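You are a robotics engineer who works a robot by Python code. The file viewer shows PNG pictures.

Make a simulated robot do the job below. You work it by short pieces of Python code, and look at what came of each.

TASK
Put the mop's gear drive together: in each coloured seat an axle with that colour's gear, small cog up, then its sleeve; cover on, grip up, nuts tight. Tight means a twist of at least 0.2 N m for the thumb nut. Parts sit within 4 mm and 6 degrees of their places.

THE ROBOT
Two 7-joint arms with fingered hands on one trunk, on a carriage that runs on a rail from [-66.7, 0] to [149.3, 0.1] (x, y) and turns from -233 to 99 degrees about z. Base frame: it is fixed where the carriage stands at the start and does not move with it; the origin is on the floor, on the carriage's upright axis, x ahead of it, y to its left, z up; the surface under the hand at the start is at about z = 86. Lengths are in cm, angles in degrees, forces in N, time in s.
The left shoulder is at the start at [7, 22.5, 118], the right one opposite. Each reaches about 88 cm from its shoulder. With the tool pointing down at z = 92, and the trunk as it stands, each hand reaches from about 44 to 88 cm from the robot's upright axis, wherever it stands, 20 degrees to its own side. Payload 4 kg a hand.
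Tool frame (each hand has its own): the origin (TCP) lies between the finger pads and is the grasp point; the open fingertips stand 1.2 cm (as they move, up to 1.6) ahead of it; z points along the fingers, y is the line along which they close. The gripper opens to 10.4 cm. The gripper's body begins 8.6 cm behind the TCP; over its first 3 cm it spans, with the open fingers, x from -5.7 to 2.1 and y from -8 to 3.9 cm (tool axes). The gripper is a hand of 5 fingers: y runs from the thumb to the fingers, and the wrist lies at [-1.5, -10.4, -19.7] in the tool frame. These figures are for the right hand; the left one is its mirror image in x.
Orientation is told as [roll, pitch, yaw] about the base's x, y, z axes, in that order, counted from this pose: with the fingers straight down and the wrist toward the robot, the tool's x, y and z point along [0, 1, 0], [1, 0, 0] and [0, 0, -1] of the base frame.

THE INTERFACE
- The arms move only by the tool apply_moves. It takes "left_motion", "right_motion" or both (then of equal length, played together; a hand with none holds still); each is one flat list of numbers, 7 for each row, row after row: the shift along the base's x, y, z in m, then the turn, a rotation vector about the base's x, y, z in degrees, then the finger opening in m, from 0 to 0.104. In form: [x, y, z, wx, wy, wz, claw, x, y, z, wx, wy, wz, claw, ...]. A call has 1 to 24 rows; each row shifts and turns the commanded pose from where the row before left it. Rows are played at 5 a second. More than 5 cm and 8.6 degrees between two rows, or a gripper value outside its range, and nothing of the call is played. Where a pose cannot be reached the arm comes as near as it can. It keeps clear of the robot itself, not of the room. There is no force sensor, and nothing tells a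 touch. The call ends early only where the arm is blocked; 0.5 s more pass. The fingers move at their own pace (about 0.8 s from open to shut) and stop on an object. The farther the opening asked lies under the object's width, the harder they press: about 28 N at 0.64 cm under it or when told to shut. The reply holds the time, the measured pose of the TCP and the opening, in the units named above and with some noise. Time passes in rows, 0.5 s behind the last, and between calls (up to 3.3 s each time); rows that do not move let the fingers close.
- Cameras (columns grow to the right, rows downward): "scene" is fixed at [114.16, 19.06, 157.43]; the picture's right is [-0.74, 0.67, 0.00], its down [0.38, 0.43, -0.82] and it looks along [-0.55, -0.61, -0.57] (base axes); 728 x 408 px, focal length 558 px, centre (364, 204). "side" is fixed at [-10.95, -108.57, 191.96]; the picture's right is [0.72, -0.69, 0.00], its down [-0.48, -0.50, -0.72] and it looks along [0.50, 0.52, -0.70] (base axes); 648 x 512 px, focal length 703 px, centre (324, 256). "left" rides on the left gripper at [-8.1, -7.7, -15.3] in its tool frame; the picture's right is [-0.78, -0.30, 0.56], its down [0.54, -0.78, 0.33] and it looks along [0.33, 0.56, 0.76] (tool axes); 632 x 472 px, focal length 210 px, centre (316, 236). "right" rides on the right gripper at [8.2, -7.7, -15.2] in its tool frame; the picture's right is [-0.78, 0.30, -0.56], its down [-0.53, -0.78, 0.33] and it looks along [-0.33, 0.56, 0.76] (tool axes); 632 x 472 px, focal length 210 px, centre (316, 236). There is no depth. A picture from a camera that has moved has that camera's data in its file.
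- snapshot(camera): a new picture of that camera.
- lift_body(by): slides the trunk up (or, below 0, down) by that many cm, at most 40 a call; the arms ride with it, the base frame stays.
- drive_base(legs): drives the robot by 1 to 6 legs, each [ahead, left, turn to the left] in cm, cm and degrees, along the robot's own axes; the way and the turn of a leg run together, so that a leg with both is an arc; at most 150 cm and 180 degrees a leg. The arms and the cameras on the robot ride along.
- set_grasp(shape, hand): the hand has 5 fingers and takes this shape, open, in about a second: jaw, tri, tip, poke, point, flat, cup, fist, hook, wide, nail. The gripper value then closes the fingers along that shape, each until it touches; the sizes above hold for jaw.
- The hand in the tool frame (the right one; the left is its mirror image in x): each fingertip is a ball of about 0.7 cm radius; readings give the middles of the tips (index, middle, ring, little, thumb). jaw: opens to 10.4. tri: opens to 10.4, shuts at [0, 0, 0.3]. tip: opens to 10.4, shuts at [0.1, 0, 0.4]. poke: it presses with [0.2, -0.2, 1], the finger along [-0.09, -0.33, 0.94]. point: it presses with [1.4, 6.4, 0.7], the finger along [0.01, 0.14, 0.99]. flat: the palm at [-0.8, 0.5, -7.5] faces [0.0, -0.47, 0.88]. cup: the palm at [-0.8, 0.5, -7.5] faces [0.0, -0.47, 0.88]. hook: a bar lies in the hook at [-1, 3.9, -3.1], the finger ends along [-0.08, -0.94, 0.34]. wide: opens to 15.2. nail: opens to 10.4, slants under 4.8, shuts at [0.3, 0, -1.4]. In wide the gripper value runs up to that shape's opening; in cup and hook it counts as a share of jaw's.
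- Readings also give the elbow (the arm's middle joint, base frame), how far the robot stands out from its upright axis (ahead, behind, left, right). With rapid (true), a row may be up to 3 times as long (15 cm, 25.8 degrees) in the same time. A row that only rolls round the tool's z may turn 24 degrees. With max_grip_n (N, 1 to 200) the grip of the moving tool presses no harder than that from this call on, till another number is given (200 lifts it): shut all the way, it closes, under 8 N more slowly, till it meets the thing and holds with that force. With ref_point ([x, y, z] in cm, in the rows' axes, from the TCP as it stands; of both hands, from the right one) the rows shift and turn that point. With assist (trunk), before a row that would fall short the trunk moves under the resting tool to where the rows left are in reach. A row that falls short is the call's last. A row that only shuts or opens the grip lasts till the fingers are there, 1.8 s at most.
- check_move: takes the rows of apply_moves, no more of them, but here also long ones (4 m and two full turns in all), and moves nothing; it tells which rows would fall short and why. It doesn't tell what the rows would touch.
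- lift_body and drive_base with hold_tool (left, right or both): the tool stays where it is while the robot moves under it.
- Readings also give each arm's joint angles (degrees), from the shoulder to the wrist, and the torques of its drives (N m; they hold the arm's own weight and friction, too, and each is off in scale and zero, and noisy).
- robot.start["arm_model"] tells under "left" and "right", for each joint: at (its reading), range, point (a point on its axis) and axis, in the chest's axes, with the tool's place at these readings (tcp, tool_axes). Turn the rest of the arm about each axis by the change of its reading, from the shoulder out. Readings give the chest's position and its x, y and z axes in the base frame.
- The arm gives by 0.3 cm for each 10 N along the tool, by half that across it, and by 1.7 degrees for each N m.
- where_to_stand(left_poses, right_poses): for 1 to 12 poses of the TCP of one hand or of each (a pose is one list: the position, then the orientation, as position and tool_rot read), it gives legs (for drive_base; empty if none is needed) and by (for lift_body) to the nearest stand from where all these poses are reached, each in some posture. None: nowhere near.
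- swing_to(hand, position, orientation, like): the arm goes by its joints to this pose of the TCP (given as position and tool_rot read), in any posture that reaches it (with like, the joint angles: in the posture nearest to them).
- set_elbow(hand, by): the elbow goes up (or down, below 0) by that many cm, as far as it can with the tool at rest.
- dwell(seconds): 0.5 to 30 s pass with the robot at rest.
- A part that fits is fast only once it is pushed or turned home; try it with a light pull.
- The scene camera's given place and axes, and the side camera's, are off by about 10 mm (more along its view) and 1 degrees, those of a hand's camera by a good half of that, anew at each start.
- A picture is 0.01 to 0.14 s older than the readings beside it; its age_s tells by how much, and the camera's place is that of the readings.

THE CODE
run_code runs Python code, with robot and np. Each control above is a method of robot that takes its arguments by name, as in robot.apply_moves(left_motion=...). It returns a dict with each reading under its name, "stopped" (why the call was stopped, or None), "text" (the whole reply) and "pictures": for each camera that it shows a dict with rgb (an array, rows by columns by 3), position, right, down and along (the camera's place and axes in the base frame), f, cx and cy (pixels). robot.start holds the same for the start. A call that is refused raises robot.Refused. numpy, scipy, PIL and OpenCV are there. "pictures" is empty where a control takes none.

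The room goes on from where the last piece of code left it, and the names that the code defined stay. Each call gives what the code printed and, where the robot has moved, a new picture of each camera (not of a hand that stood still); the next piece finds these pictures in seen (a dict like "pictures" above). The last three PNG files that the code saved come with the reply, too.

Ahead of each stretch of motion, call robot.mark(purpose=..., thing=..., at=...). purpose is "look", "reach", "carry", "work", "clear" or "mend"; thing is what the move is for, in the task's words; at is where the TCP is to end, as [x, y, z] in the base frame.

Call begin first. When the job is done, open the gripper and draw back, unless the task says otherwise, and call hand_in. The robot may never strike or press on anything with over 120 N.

Request:
begin()

```text
The code runs in /workdir/runs/start0.
time_s: 0.0
left_position: [53.69, -1.36, 118.46]
left_tool_rot: [0.0, 0.0, 0.0]
left_opening: 10.34
left_shape: jaw
left_fingertips: [[-0.59, 5.77, 0.33], [1.16, 5.85, 0.43], [2.85, 5.99, 0.0], [4.28, 5.68, -1.93], [0.07, -5.91, 0.18]]
left_joint angles: [113.1, 17.5, -82.7, 96.0, -102.9, 94.4, -102.8]
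left_joint torques: [16.38, 0.35, 8.06, -3.75, -0.73, -0.01, 0.03]
left_elbow: [37.47, 30.78, 131.06]
right_position: [34.81, -47.07, 121.15]
right_tool_rot: [0.0, 0.0, 0.0]
right_opening: 10.37
right_shape: jaw
right_fingertips: [[0.61, 5.8, 0.22], [-1.14, 5.94, 0.44], [-2.8, 5.82, 0.0], [-4.31, 5.67, -1.91], [0.0, -5.98, 0.22]]
right_joint angles: [6.5, 80.3, 51.4, 115.0, 90.9, -112.1, 18.7]
right_joint torques: [5.71, 18.64, 3.53, -2.09, 0.05, 0.65, 0.12]
right_elbow: [8.57, -56.22, 113.78]
trunk travel left (down, up): [-67.5, 26.5]
robot x, y, heading: [0.4, 0.02, -0.2]
stands out: [171.3, 88.7, 37.0, 62.7]
chest position: [-0.15, 0.12, 117.95]
chest axes: [[1.0, 0.0, 0.0], [0.0, 1.0, 0.0], [0.0, 0.0, 1.0]]
at 0 s; pictures: scene, right, left, side
```

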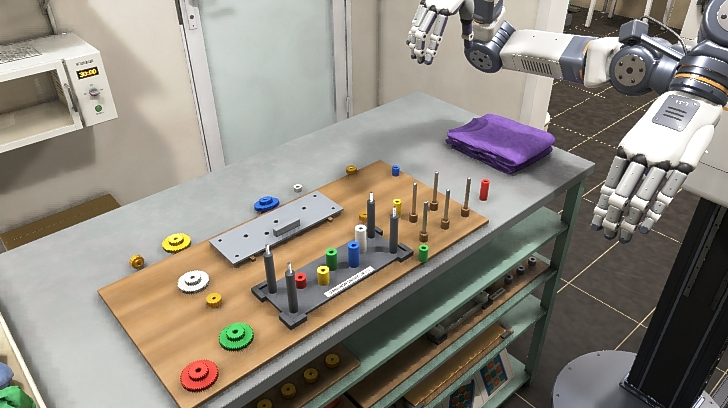

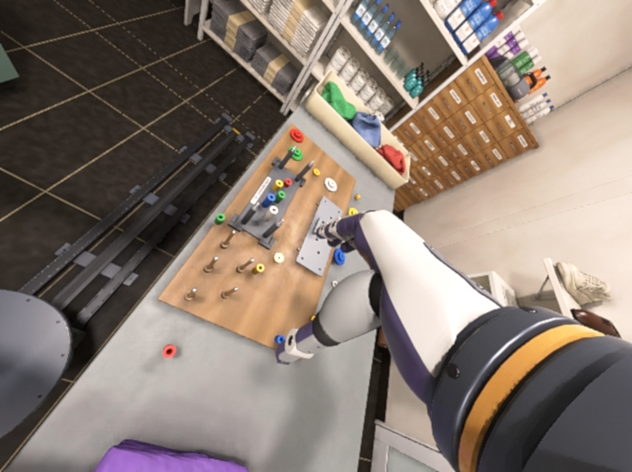

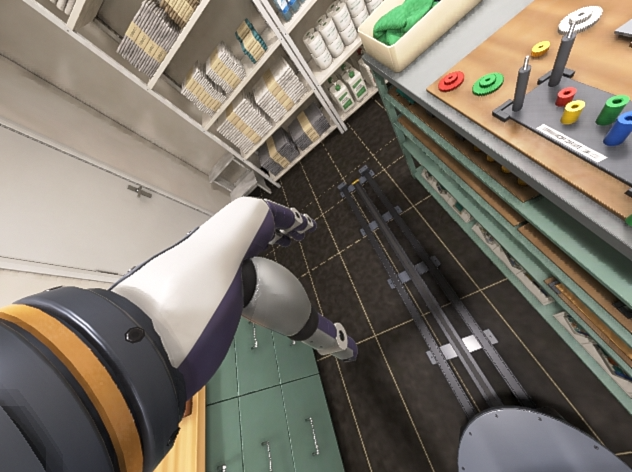

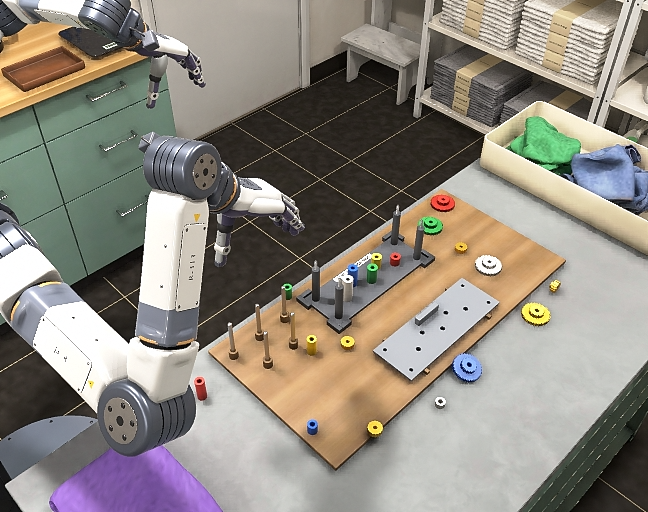

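```python
from PIL import Image
import json
print(robot.start.keys())
print(robot.start['text'])
print(json.dumps(robot.start['arm_model'],default=lambda o:o.tolist()))
P=robot.start['pictures']
for k,v in P.items():
    print(k,{a:b for a,b in v.items() if a!='rgb'},v['rgb'].shape)
def crop(p,box,s,name):
    im=Image.fromarray(p['rgb']).crop(box)
    im=im.resize((im.width*s,im.height*s),Image.LANCZOS); im.save(name)
crop(P['scene'],(90,140,520,408),4,'a.png')
crop(P['side'],(180,180,580,480),4,'b.png')
crop(P['right'],(140,110,400,380),5,'c.png')
```

```text
dict_keys(['stopped', 'text', 'time_s', 'left_position', 'left_tool_rot', 'left_opening', 'left_shape', 'left_fingertips', 'left_joint angles', 'left_joint torques', 'left_elbow', 'right_position', 'right_tool_rot', 'right_opening', 'right_shape', 'right_fingertips', 'right_joint angles', 'right_joint torques', 'right_elbow', 'trunk travel left (down, up)', 'robot x, y, heading', 'stands out', 'chest position', 'chest axes', 'pictures', 'arm_model'])
time_s: 0.0
left_position: [53.69, -1.36, 118.46]
left_tool_rot: [0.0, 0.0, 0.0]
left_opening: 10.34
left_shape: jaw
left_fingertips: [[-0.59, 5.77, 0.33], [1.16, 5.85, 0.43], [2.85, 5.99, 0.0], [4.28, 5.68, -1.93], [0.07, -5.91, 0.18]]
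left_joint angles: [113.1, 17.5, -82.7, 96.0, -102.9, 94.4, -102.8]
left_joint torques: [16.38, 0.35, 8.06, -3.75, -0.73, -0.01, 0.03]
left_elbow: [37.47, 30.78, 131.06]
right_position: [34.81, -47.07, 121.15]
right_tool_rot: [0.0, 0.0, 0.0]
right_opening: 10.37
right_shape: jaw
right_fingertips: [[0.61, 5.8, 0.22], [-1.14, 5.94, 0.44], [-2.8, 5.82, 0.0], [-4.31, 5.67, -1.91], [0.0, -5.98, 0.22]]
right_joint angles: [6.5, 80.3, 51.4, 115.0, 90.9, -112.1, 18.7]
right_joint torques: [5.71, 18.64, 3.53, -2.09, 0.05, 0.65, 0.12]
right_elbow: [8.57, -56.22, 113.78]
trunk travel left (down, up): [-67.5, 26.5]
robot x, y, heading: [0.4, 0.02, -0.2]
stands out: [171.3, 88.7, 37.0, 62.7]
chest position: [-0.15, 0.12, 117.95]
chest axes: [[1.0, 0.0, 0.0], [0.0, 1.0, 0.0], [0.0, 0.0, 1.0]]
{"left": {"at": [113.09, 17.48, -82.65, 96.03, -102.9, 94.37, -102.83], "range": [[-66.0, 170.0], [-23.0, 147.0], [-147.0, 147.0], [2.0, 144.0], [-164.0, 164.0], [-115.0, 115.0], [-172.0, 172.0]], "point": [[7.0, 15.5, 0.0], [7.0, 22.5, 0.0], [15.95, 25.56, 3.82], [37.28, 30.82, 13.19], [40.41, 21.26, 15.96], [43.25, 0.11, 20.18], [46.56, 0.1, 15.79]], "axis": [[0.0, -1.0, 0.0], [-0.3921, 0.0, 0.9199], [-0.8774, -0.3004, -0.374], [0.4243, -0.1219, -0.8973], [-0.1305, 0.9723, -0.1938], [0.7788, 0.2215, 0.5869], [-0.6018, 0.0001, 0.7986]], "slides": [false, false, false, false, false, false, false], "tcp": [53.69, -1.39, 0.46], "tool_axes": [[0.0005, 1.0, 0.0003], [1.0, -0.0005, 0.0], [0.0, 0.0003, -1.0]]}, "right": {"at": [6.48, 80.31, 51.4, 115.04, 90.94, -112.07, 18.75], "range": [[-66.0, 170.0], [-23.0, 147.0], [-147.0, 147.0], [2.0, 144.0], [-164.0, 164.0], [-115.0, 115.0], [-172.0, 172.0]], "point": [[7.0, -15.5, 0.0], [7.0, -22.5, 0.0], [7.19, -32.56, -1.71], [8.71, -56.28, -4.02], [14.06, -55.13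, 4.87], [24.39, -48.64, 22.89], [27.7, -48.64, 18.49]], "axis": [[0.0, -1.0, 0.0], [-0.9936, 0.0, -0.1129], [0.019, -0.9857, -0.1673], [-0.8459, -0.1051, 0.5228], [0.4748, 0.2979, 0.8281], [0.2566, -0.9469, 0.1936], [0.6018, -0.0002, -0.7987]], "slides": [false, false, false, false, false, false, false], "tcp": [34.83, -47.15, 3.16], "tool_axes": [[0.0001, 1.0, -0.0002], [1.0, -0.0001, -0.0001], [-0.0001, -0.0002, -1.0]]}}
scene {'position': array([114.16,  19.06, 157.43]), 'right': array([-0.7448,  0.6672,  0.    ]), 'down': array([ 0.3836,  0.4282, -0.8182]), 'along': array([-0.5459, -0.6094, -0.5749]), 'f': 558.5, 'cx': 364.0, 'cy': 204.0, 'age_s': 0.083} (408, 728, 3)
right {'position': array([ 27.2 , -38.99, 136.22]), 'right': array([ 0.2956, -0.7778,  0.5547]), 'down': array([-0.7764, -0.5339, -0.3348]), 'along': array([ 0.5565, -0.3317, -0.7617]), 'f': 209.7, 'cx': 316.0, 'cy': 236.0, 'age_s': 0.022} (472, 632, 3)
left {'position': array([ 46.11,  -9.46, 133.78]), 'right': array([-0.2961, -0.7762, -0.5567]), 'down': array([-0.7761,  0.5352, -0.3336]), 'along': array([ 0.5568,  0.3332, -0.7609]), 'f': 209.7, 'cx': 316.0, 'cy': 236.0, 'age_s': 0.018} (472, 632, 3)
side {'position': array([ -10.95, -108.57,  191.96]), 'right': array([ 0.7196, -0.6944,  0.    ]), 'down': array([-0.4849, -0.5025, -0.7158]), 'along': array([ 0.497 ,  0.5151, -0.6983]), 'f': 703.4, 'cx': 324.0, 'cy': 256.0, 'age_s': 0.062} (512, 648, 3)
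at 0 s; pictures: a.png, b.png, c.png
```

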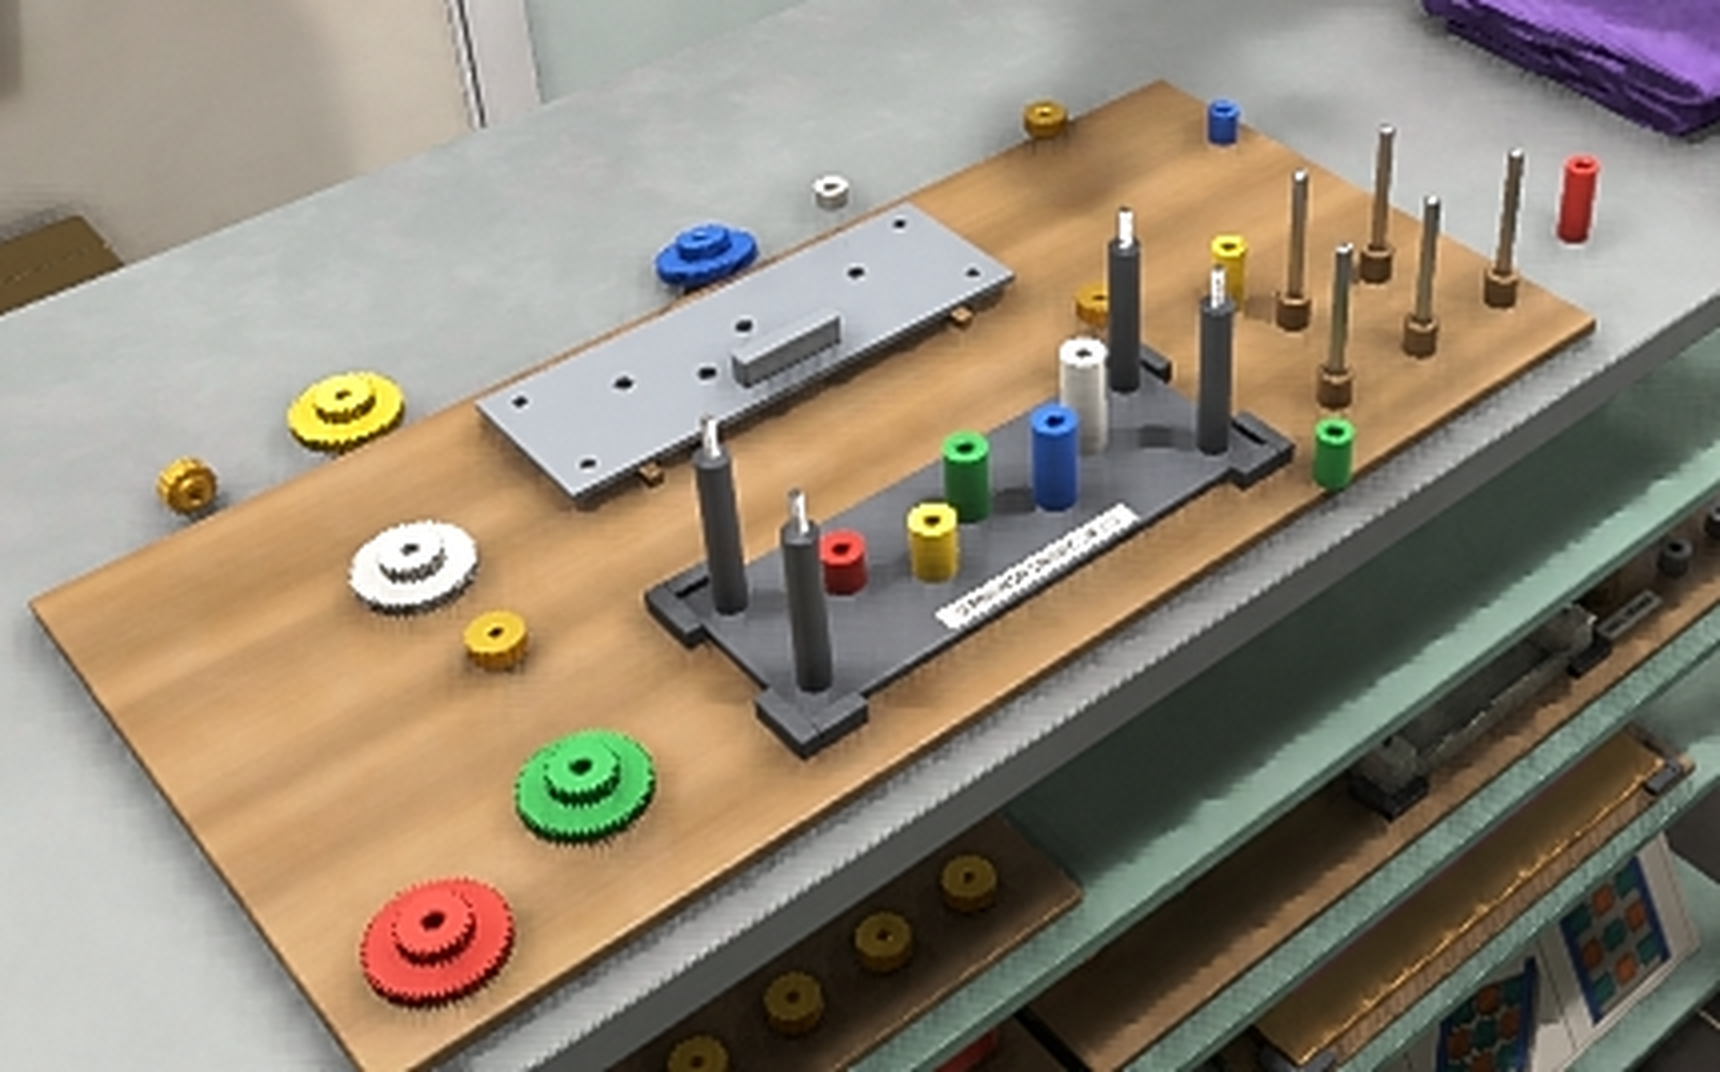

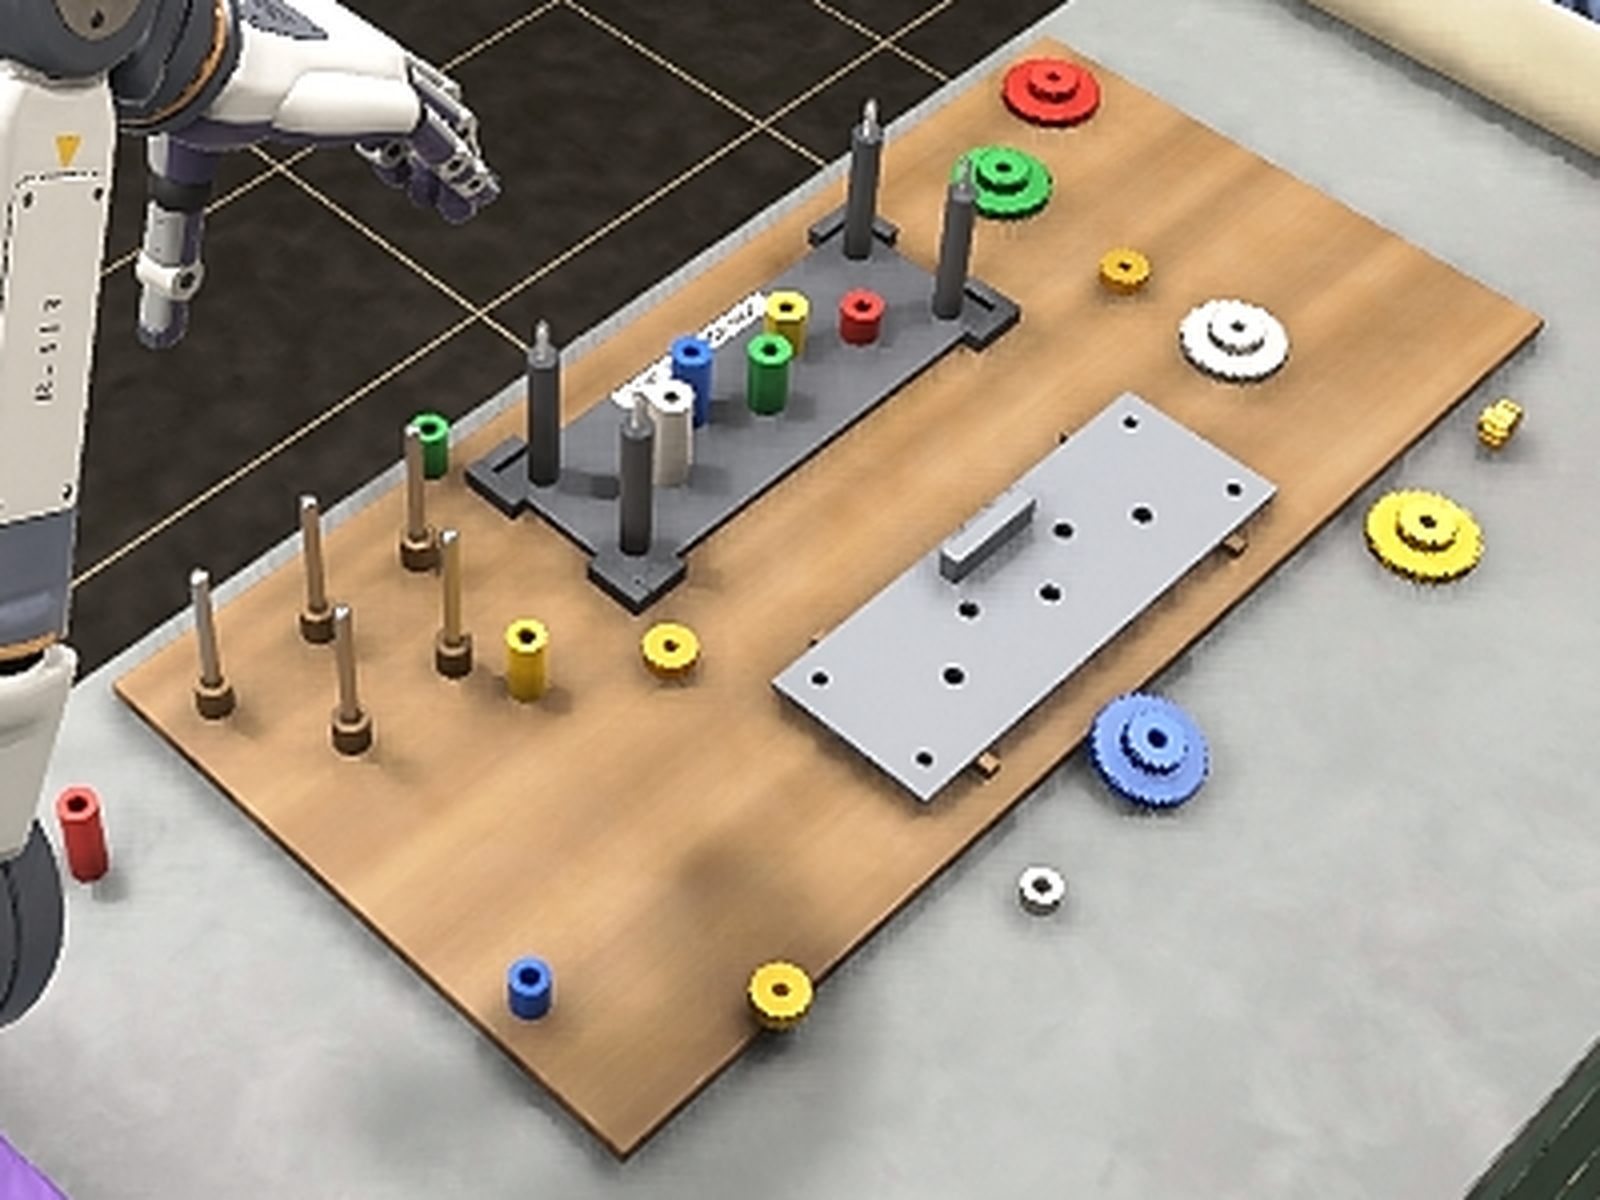

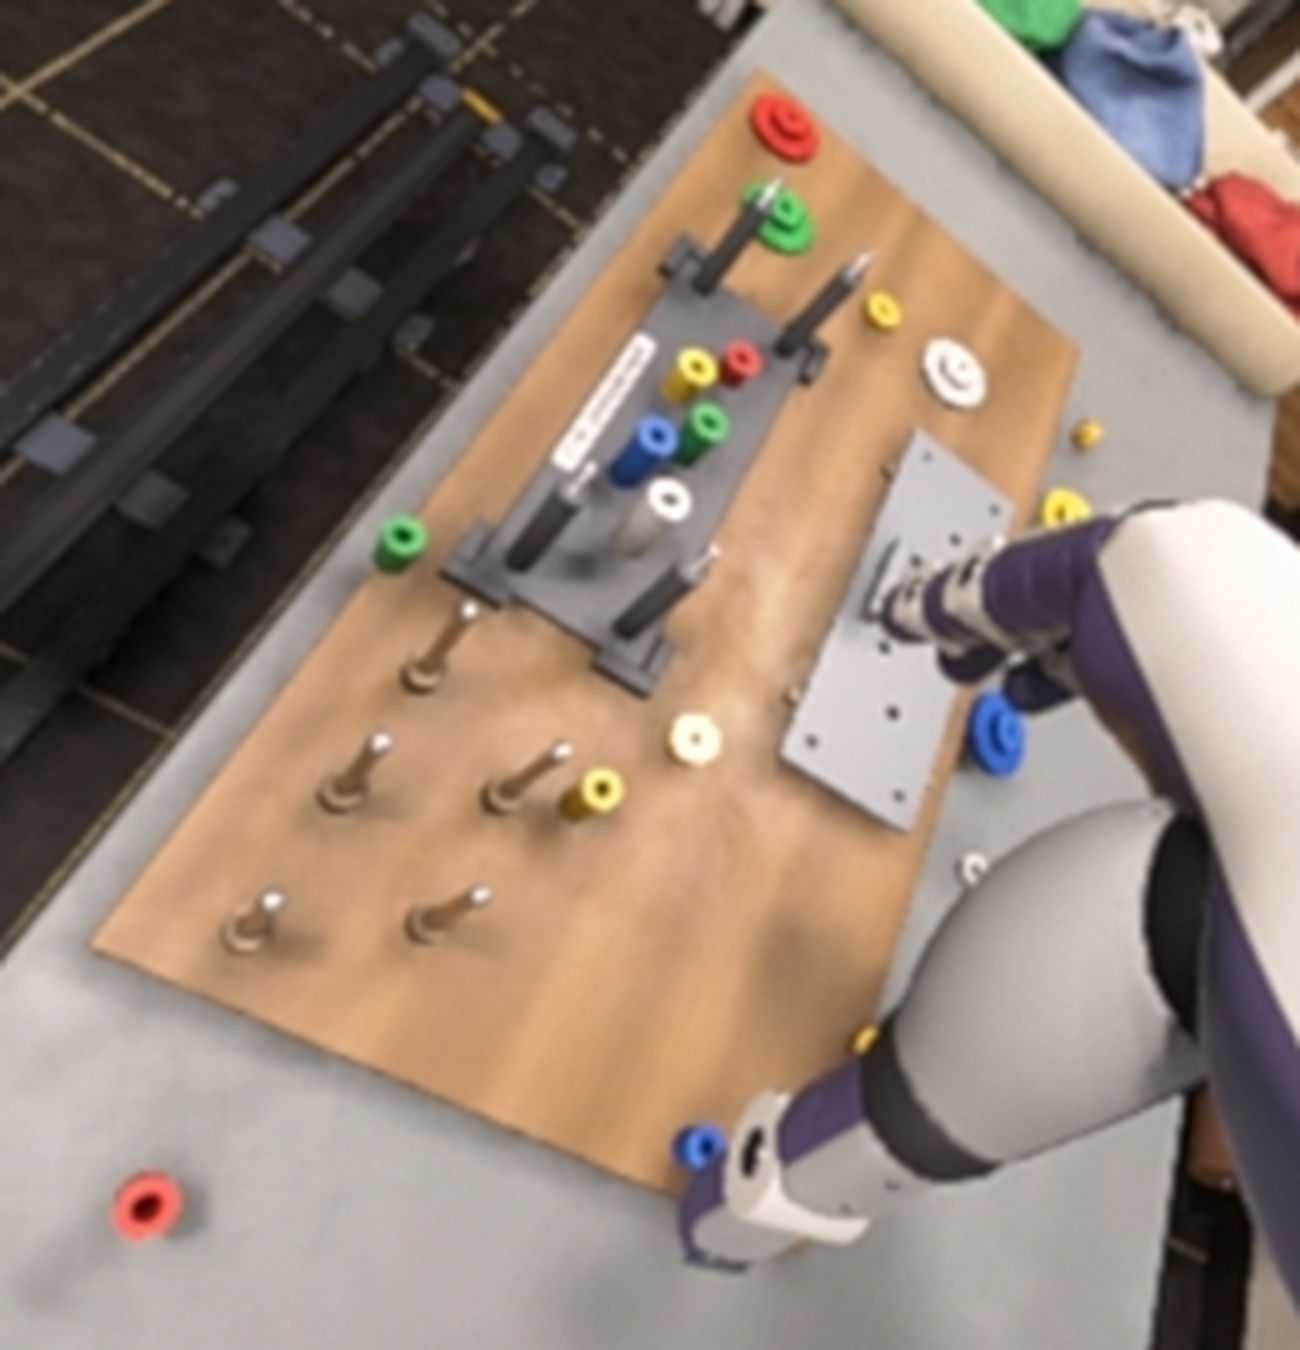

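```python
import time
def avg(cam,n=8):
    acc=0
    for i in range(n):
        r=robot.snapshot(camera=cam); p=r['pictures'][cam]
        acc=acc+p['rgb'].astype(float)
    p=dict(p); p['rgb']=np.clip(acc/n+0.5,0,255).astype(np.uint8); p['flt']=acc/n
    return p,r
t=time.time()
A0={}
for c in ['scene','side','right','left']:
    A0[c],r=avg(c)
print(time.time()-t, r['text'])
from PIL import ImageDraw
def crop(p,box,s,name,grid=0,pts=None):
    rgb=p['rgb'] if isinstance(p,dict) else p
    im=Image.fromarray(rgb).crop(box)
    im=im.resize((im.width*s,im.height*s),Image.BICUBIC)
    d=ImageDraw.Draw(im)
    if grid:
        for u in range((box[0]//grid+1)*grid,box[2],grid):
            x=(u-box[0])*s; d.line([(x,0),(x,8)],fill=(255,0,255)); d.text((x+2,8),str(u),fill=(255,0,255))
        for v in range((box[1]//grid+1)*grid,box[3],grid):
            y=(v-box[1])*s; d.line([(0,y),(8,y)],fill=(255,0,255)); d.text((10,y-4),str(v),fill=(255,0,255))
    if pts is not None:
        for q in pts:
            x=(q[0]-box[0])*s;y=(q[1]-box[1])*s
            d.line([(x-3,y),(x+3,y)],fill=(255,0,255));d.line([(x,y-3),(x,y+3)],fill=(255,0,255))
    if name: im.save(name)
    return im
crop(A0['scene'],(90,215,290,408),8,'a.png')
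crop(A0['scene'],(230,160,430,335),8,'b.png')
crop(A0['scene'],(335,150,505,275),10,'c.png')
```

```text
14.599007606506348 taken
at 0 s; pictures: a.png, b.png, c.png
```

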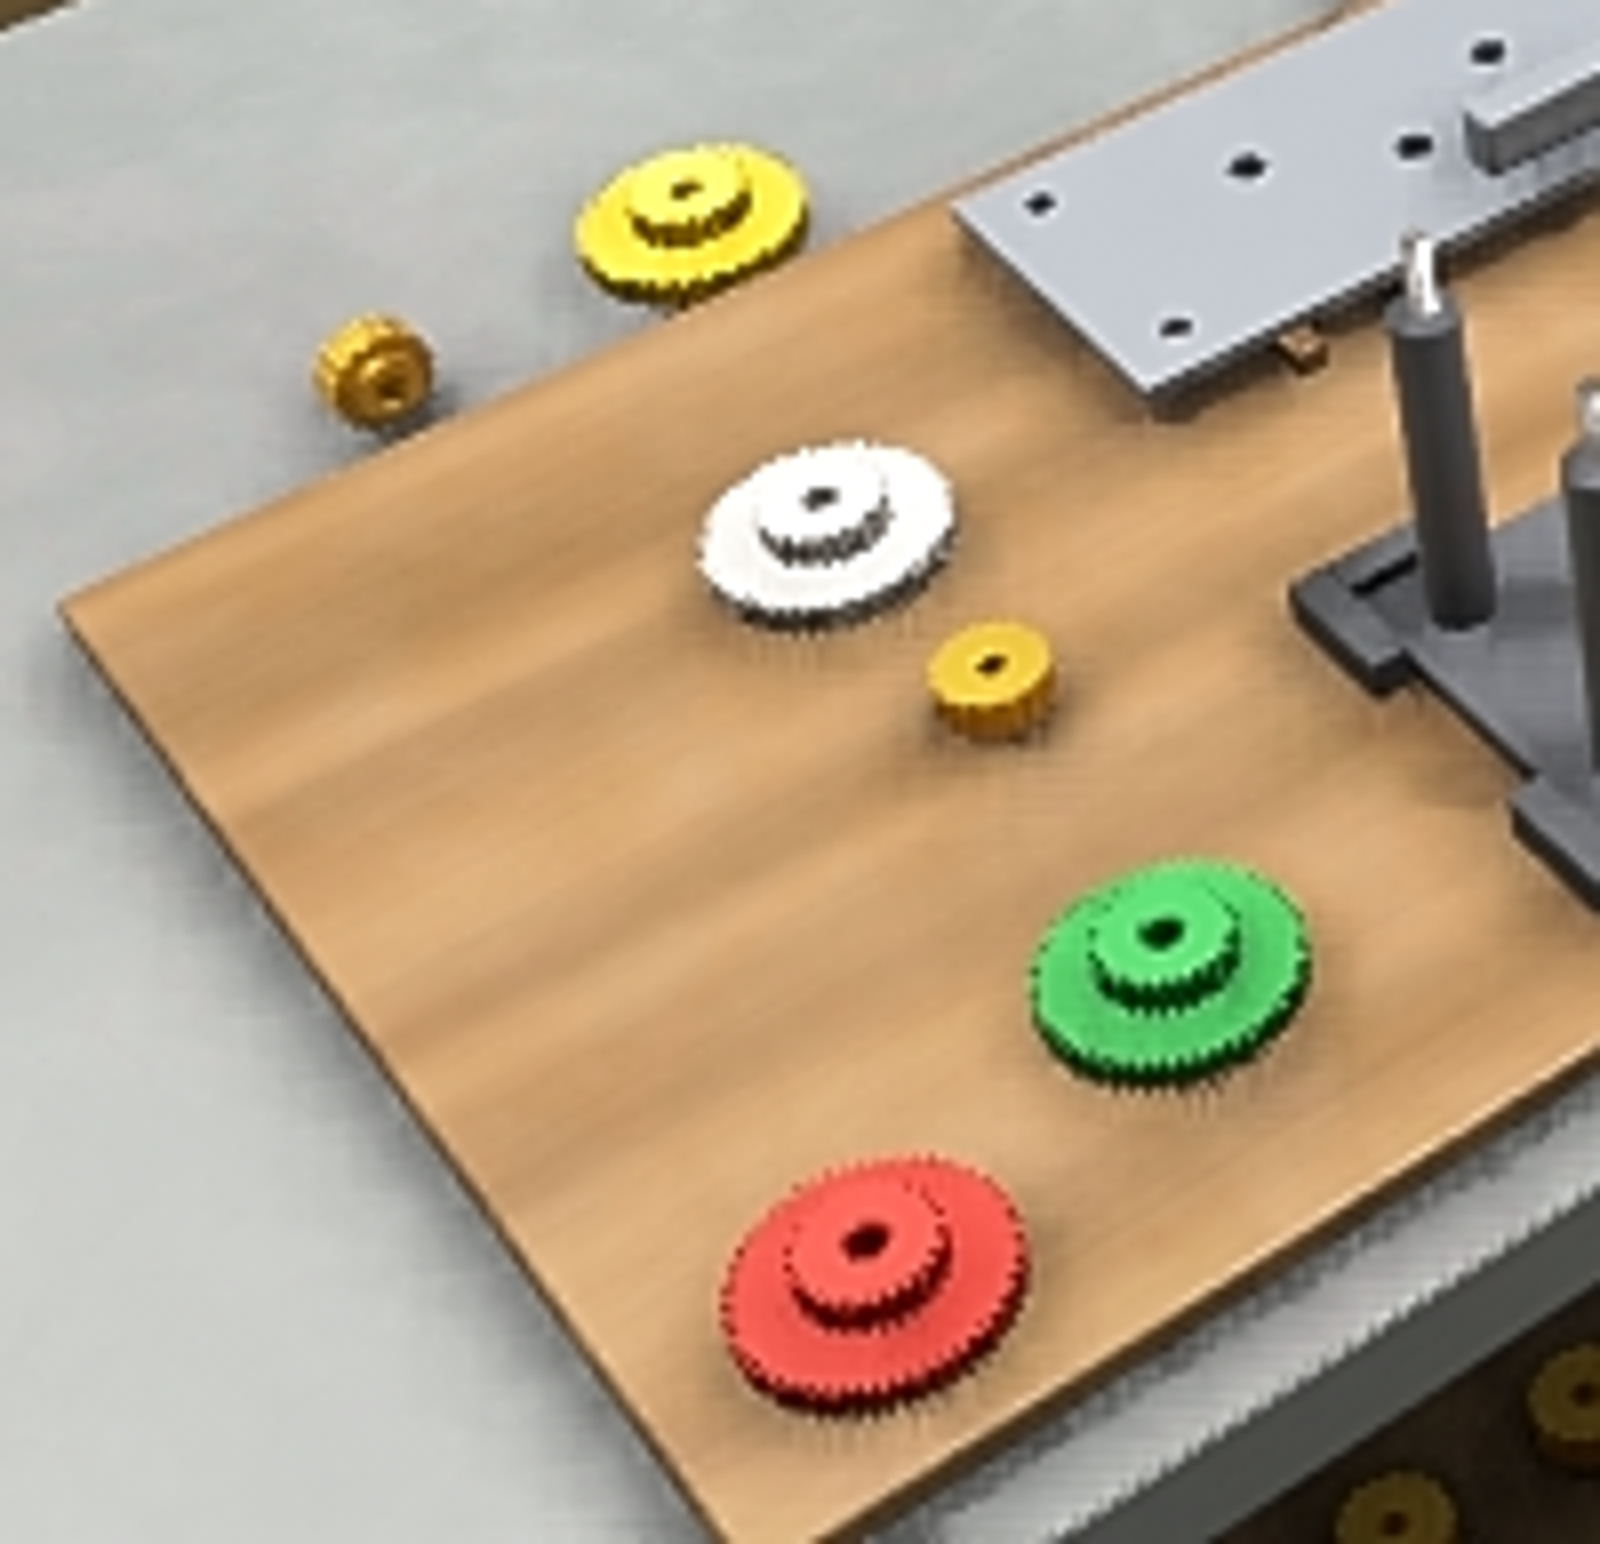

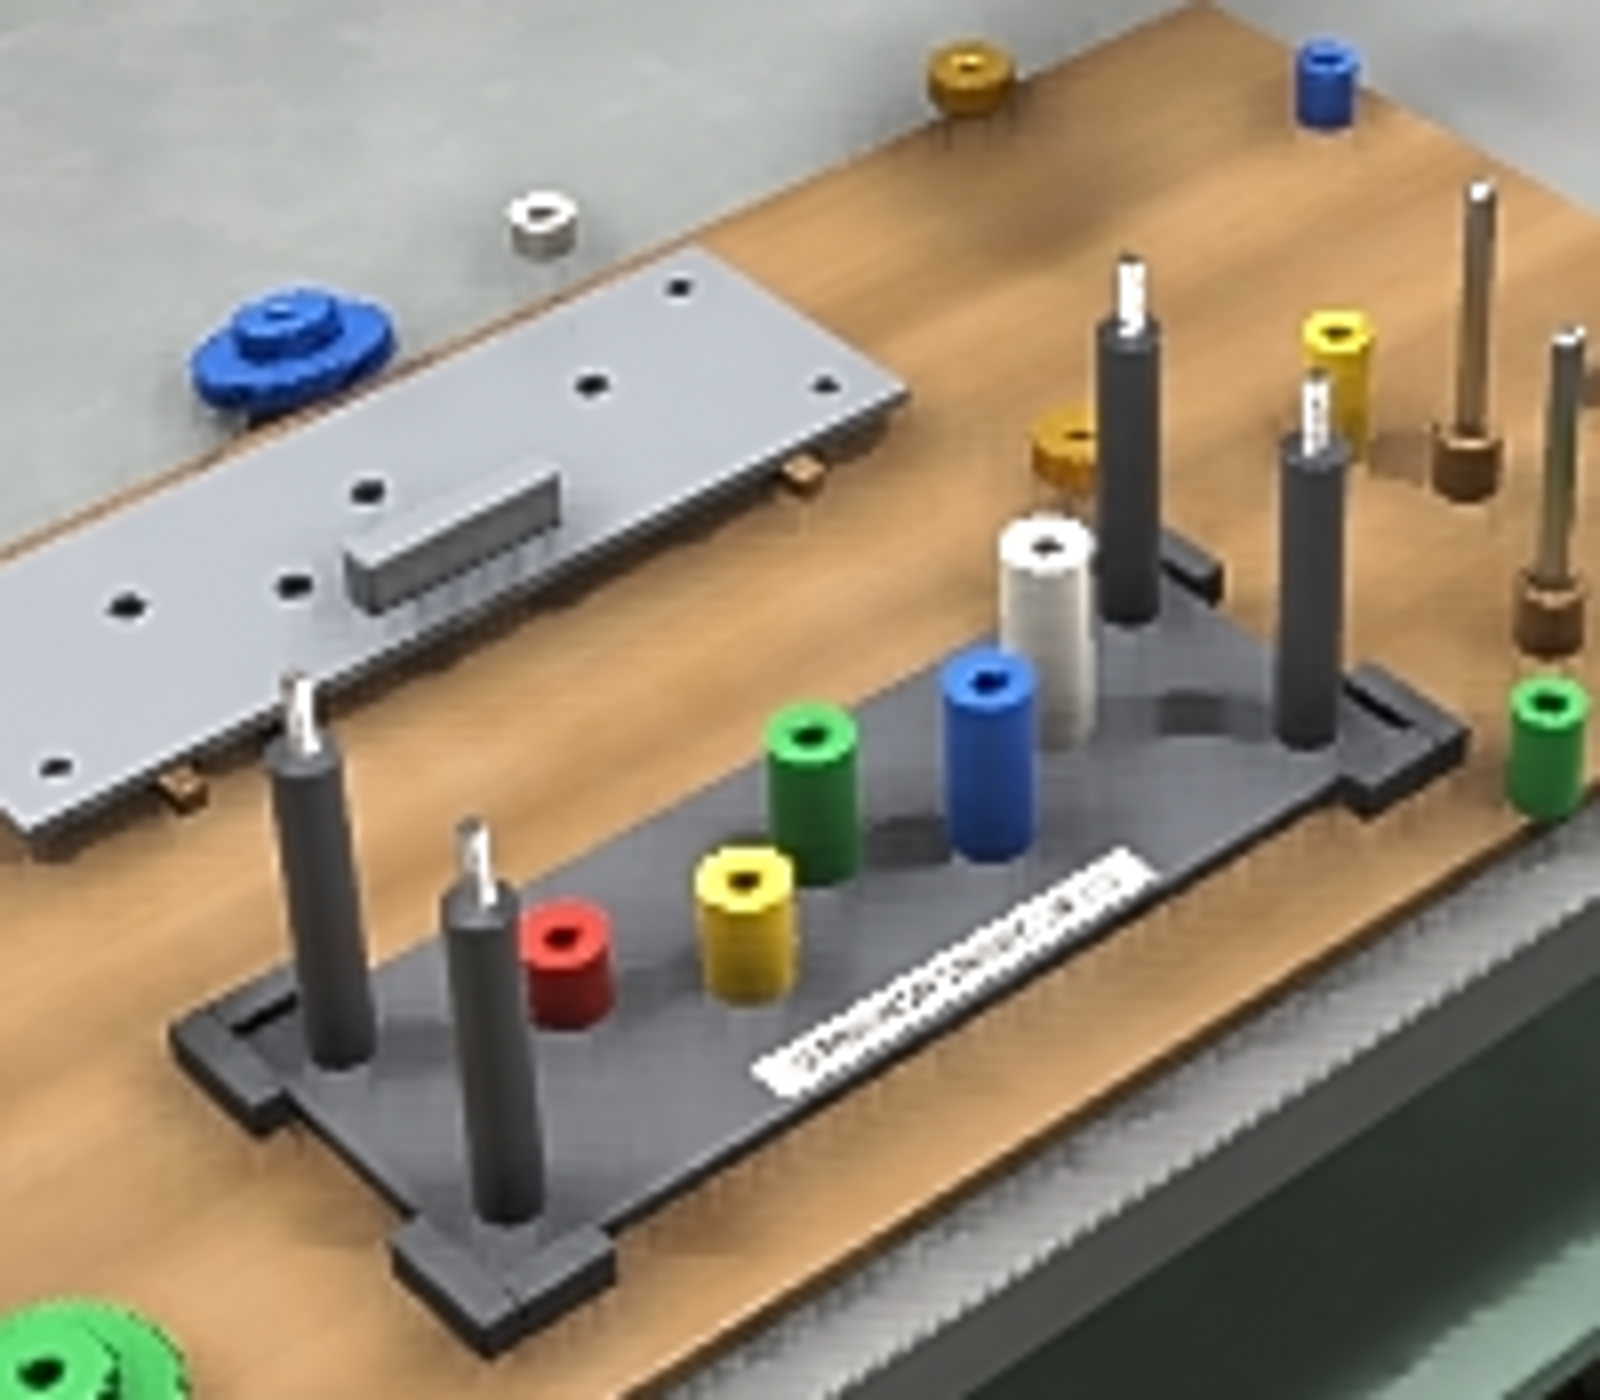

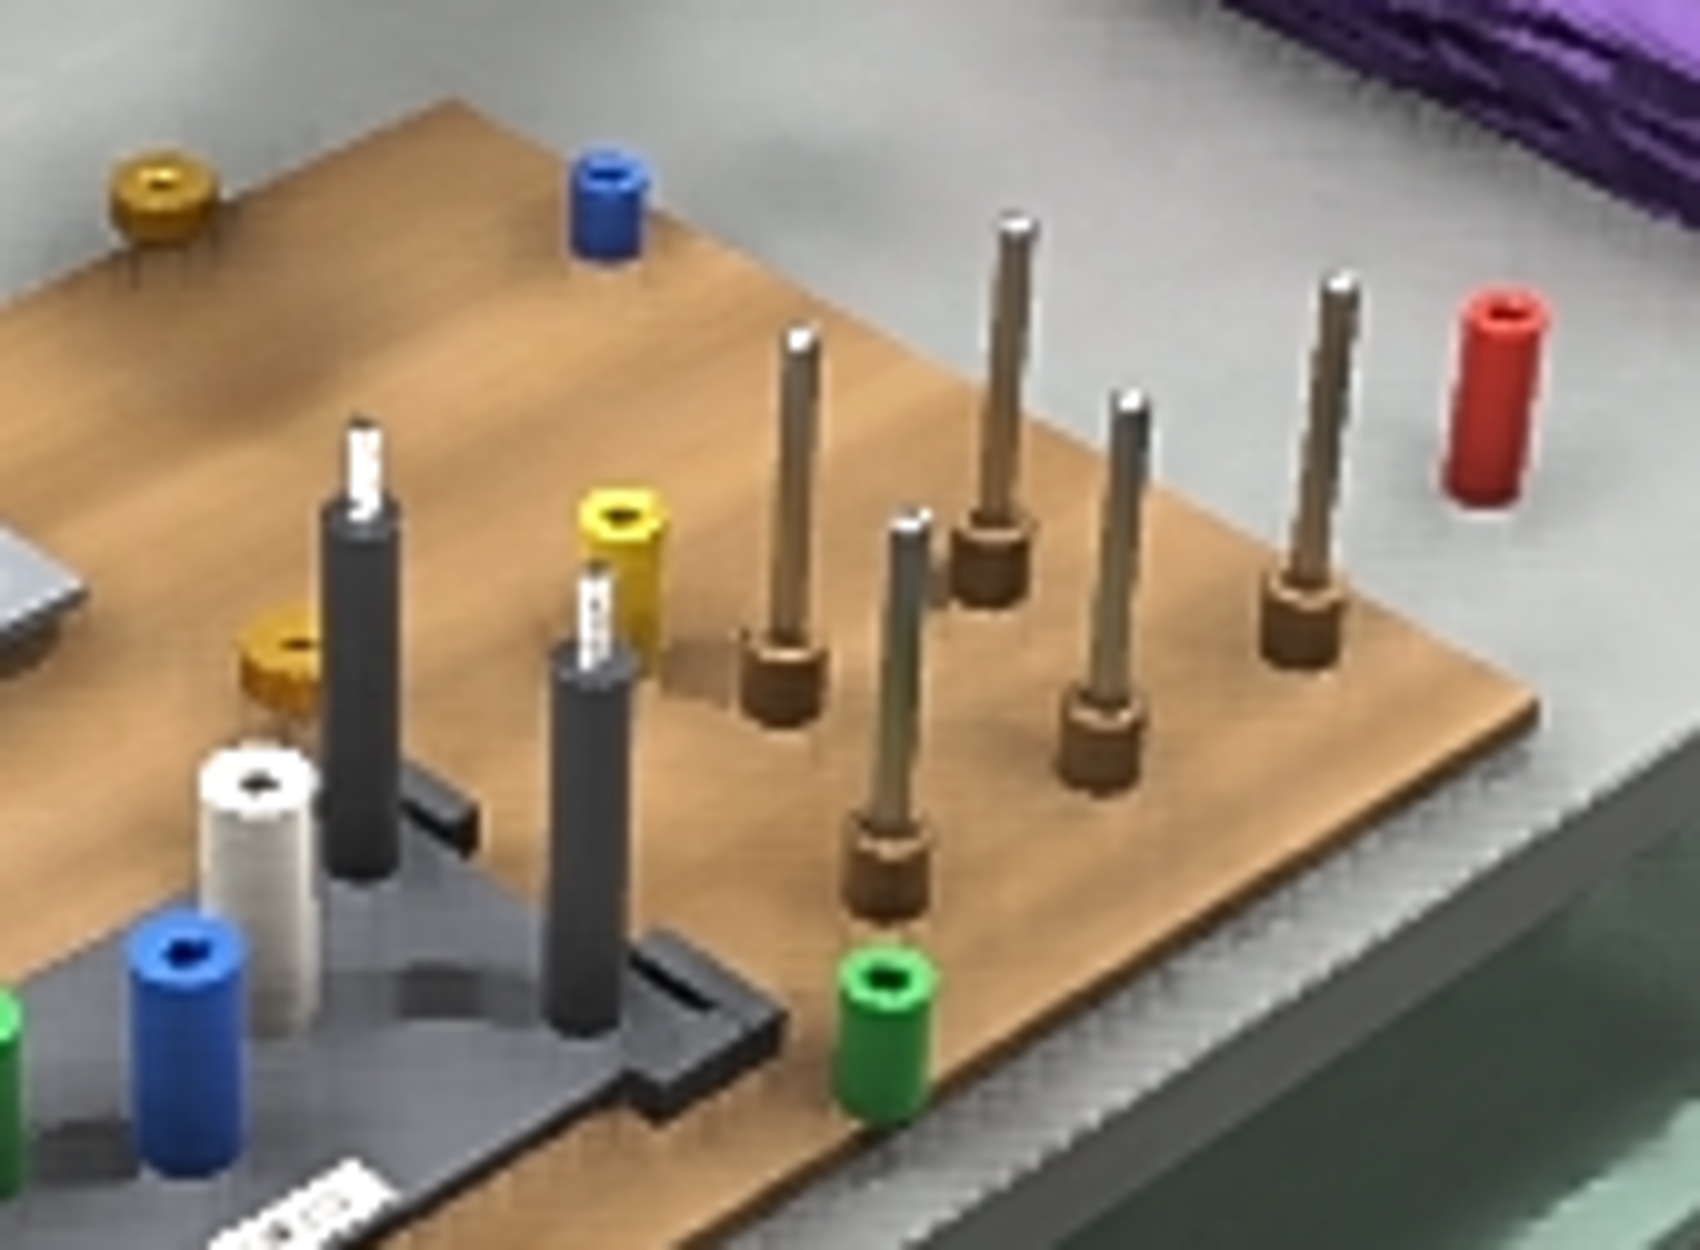

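```python
crop(A0['side'],(190,255,390,475),7,'a.png')
crop(A0['side'],(290,180,470,340),9,'b.png')
crop(A0['side'],(365,240,575,420),8,'c.png')
```

```text
at 0 s; pictures: a.png, b.png, c.png
```

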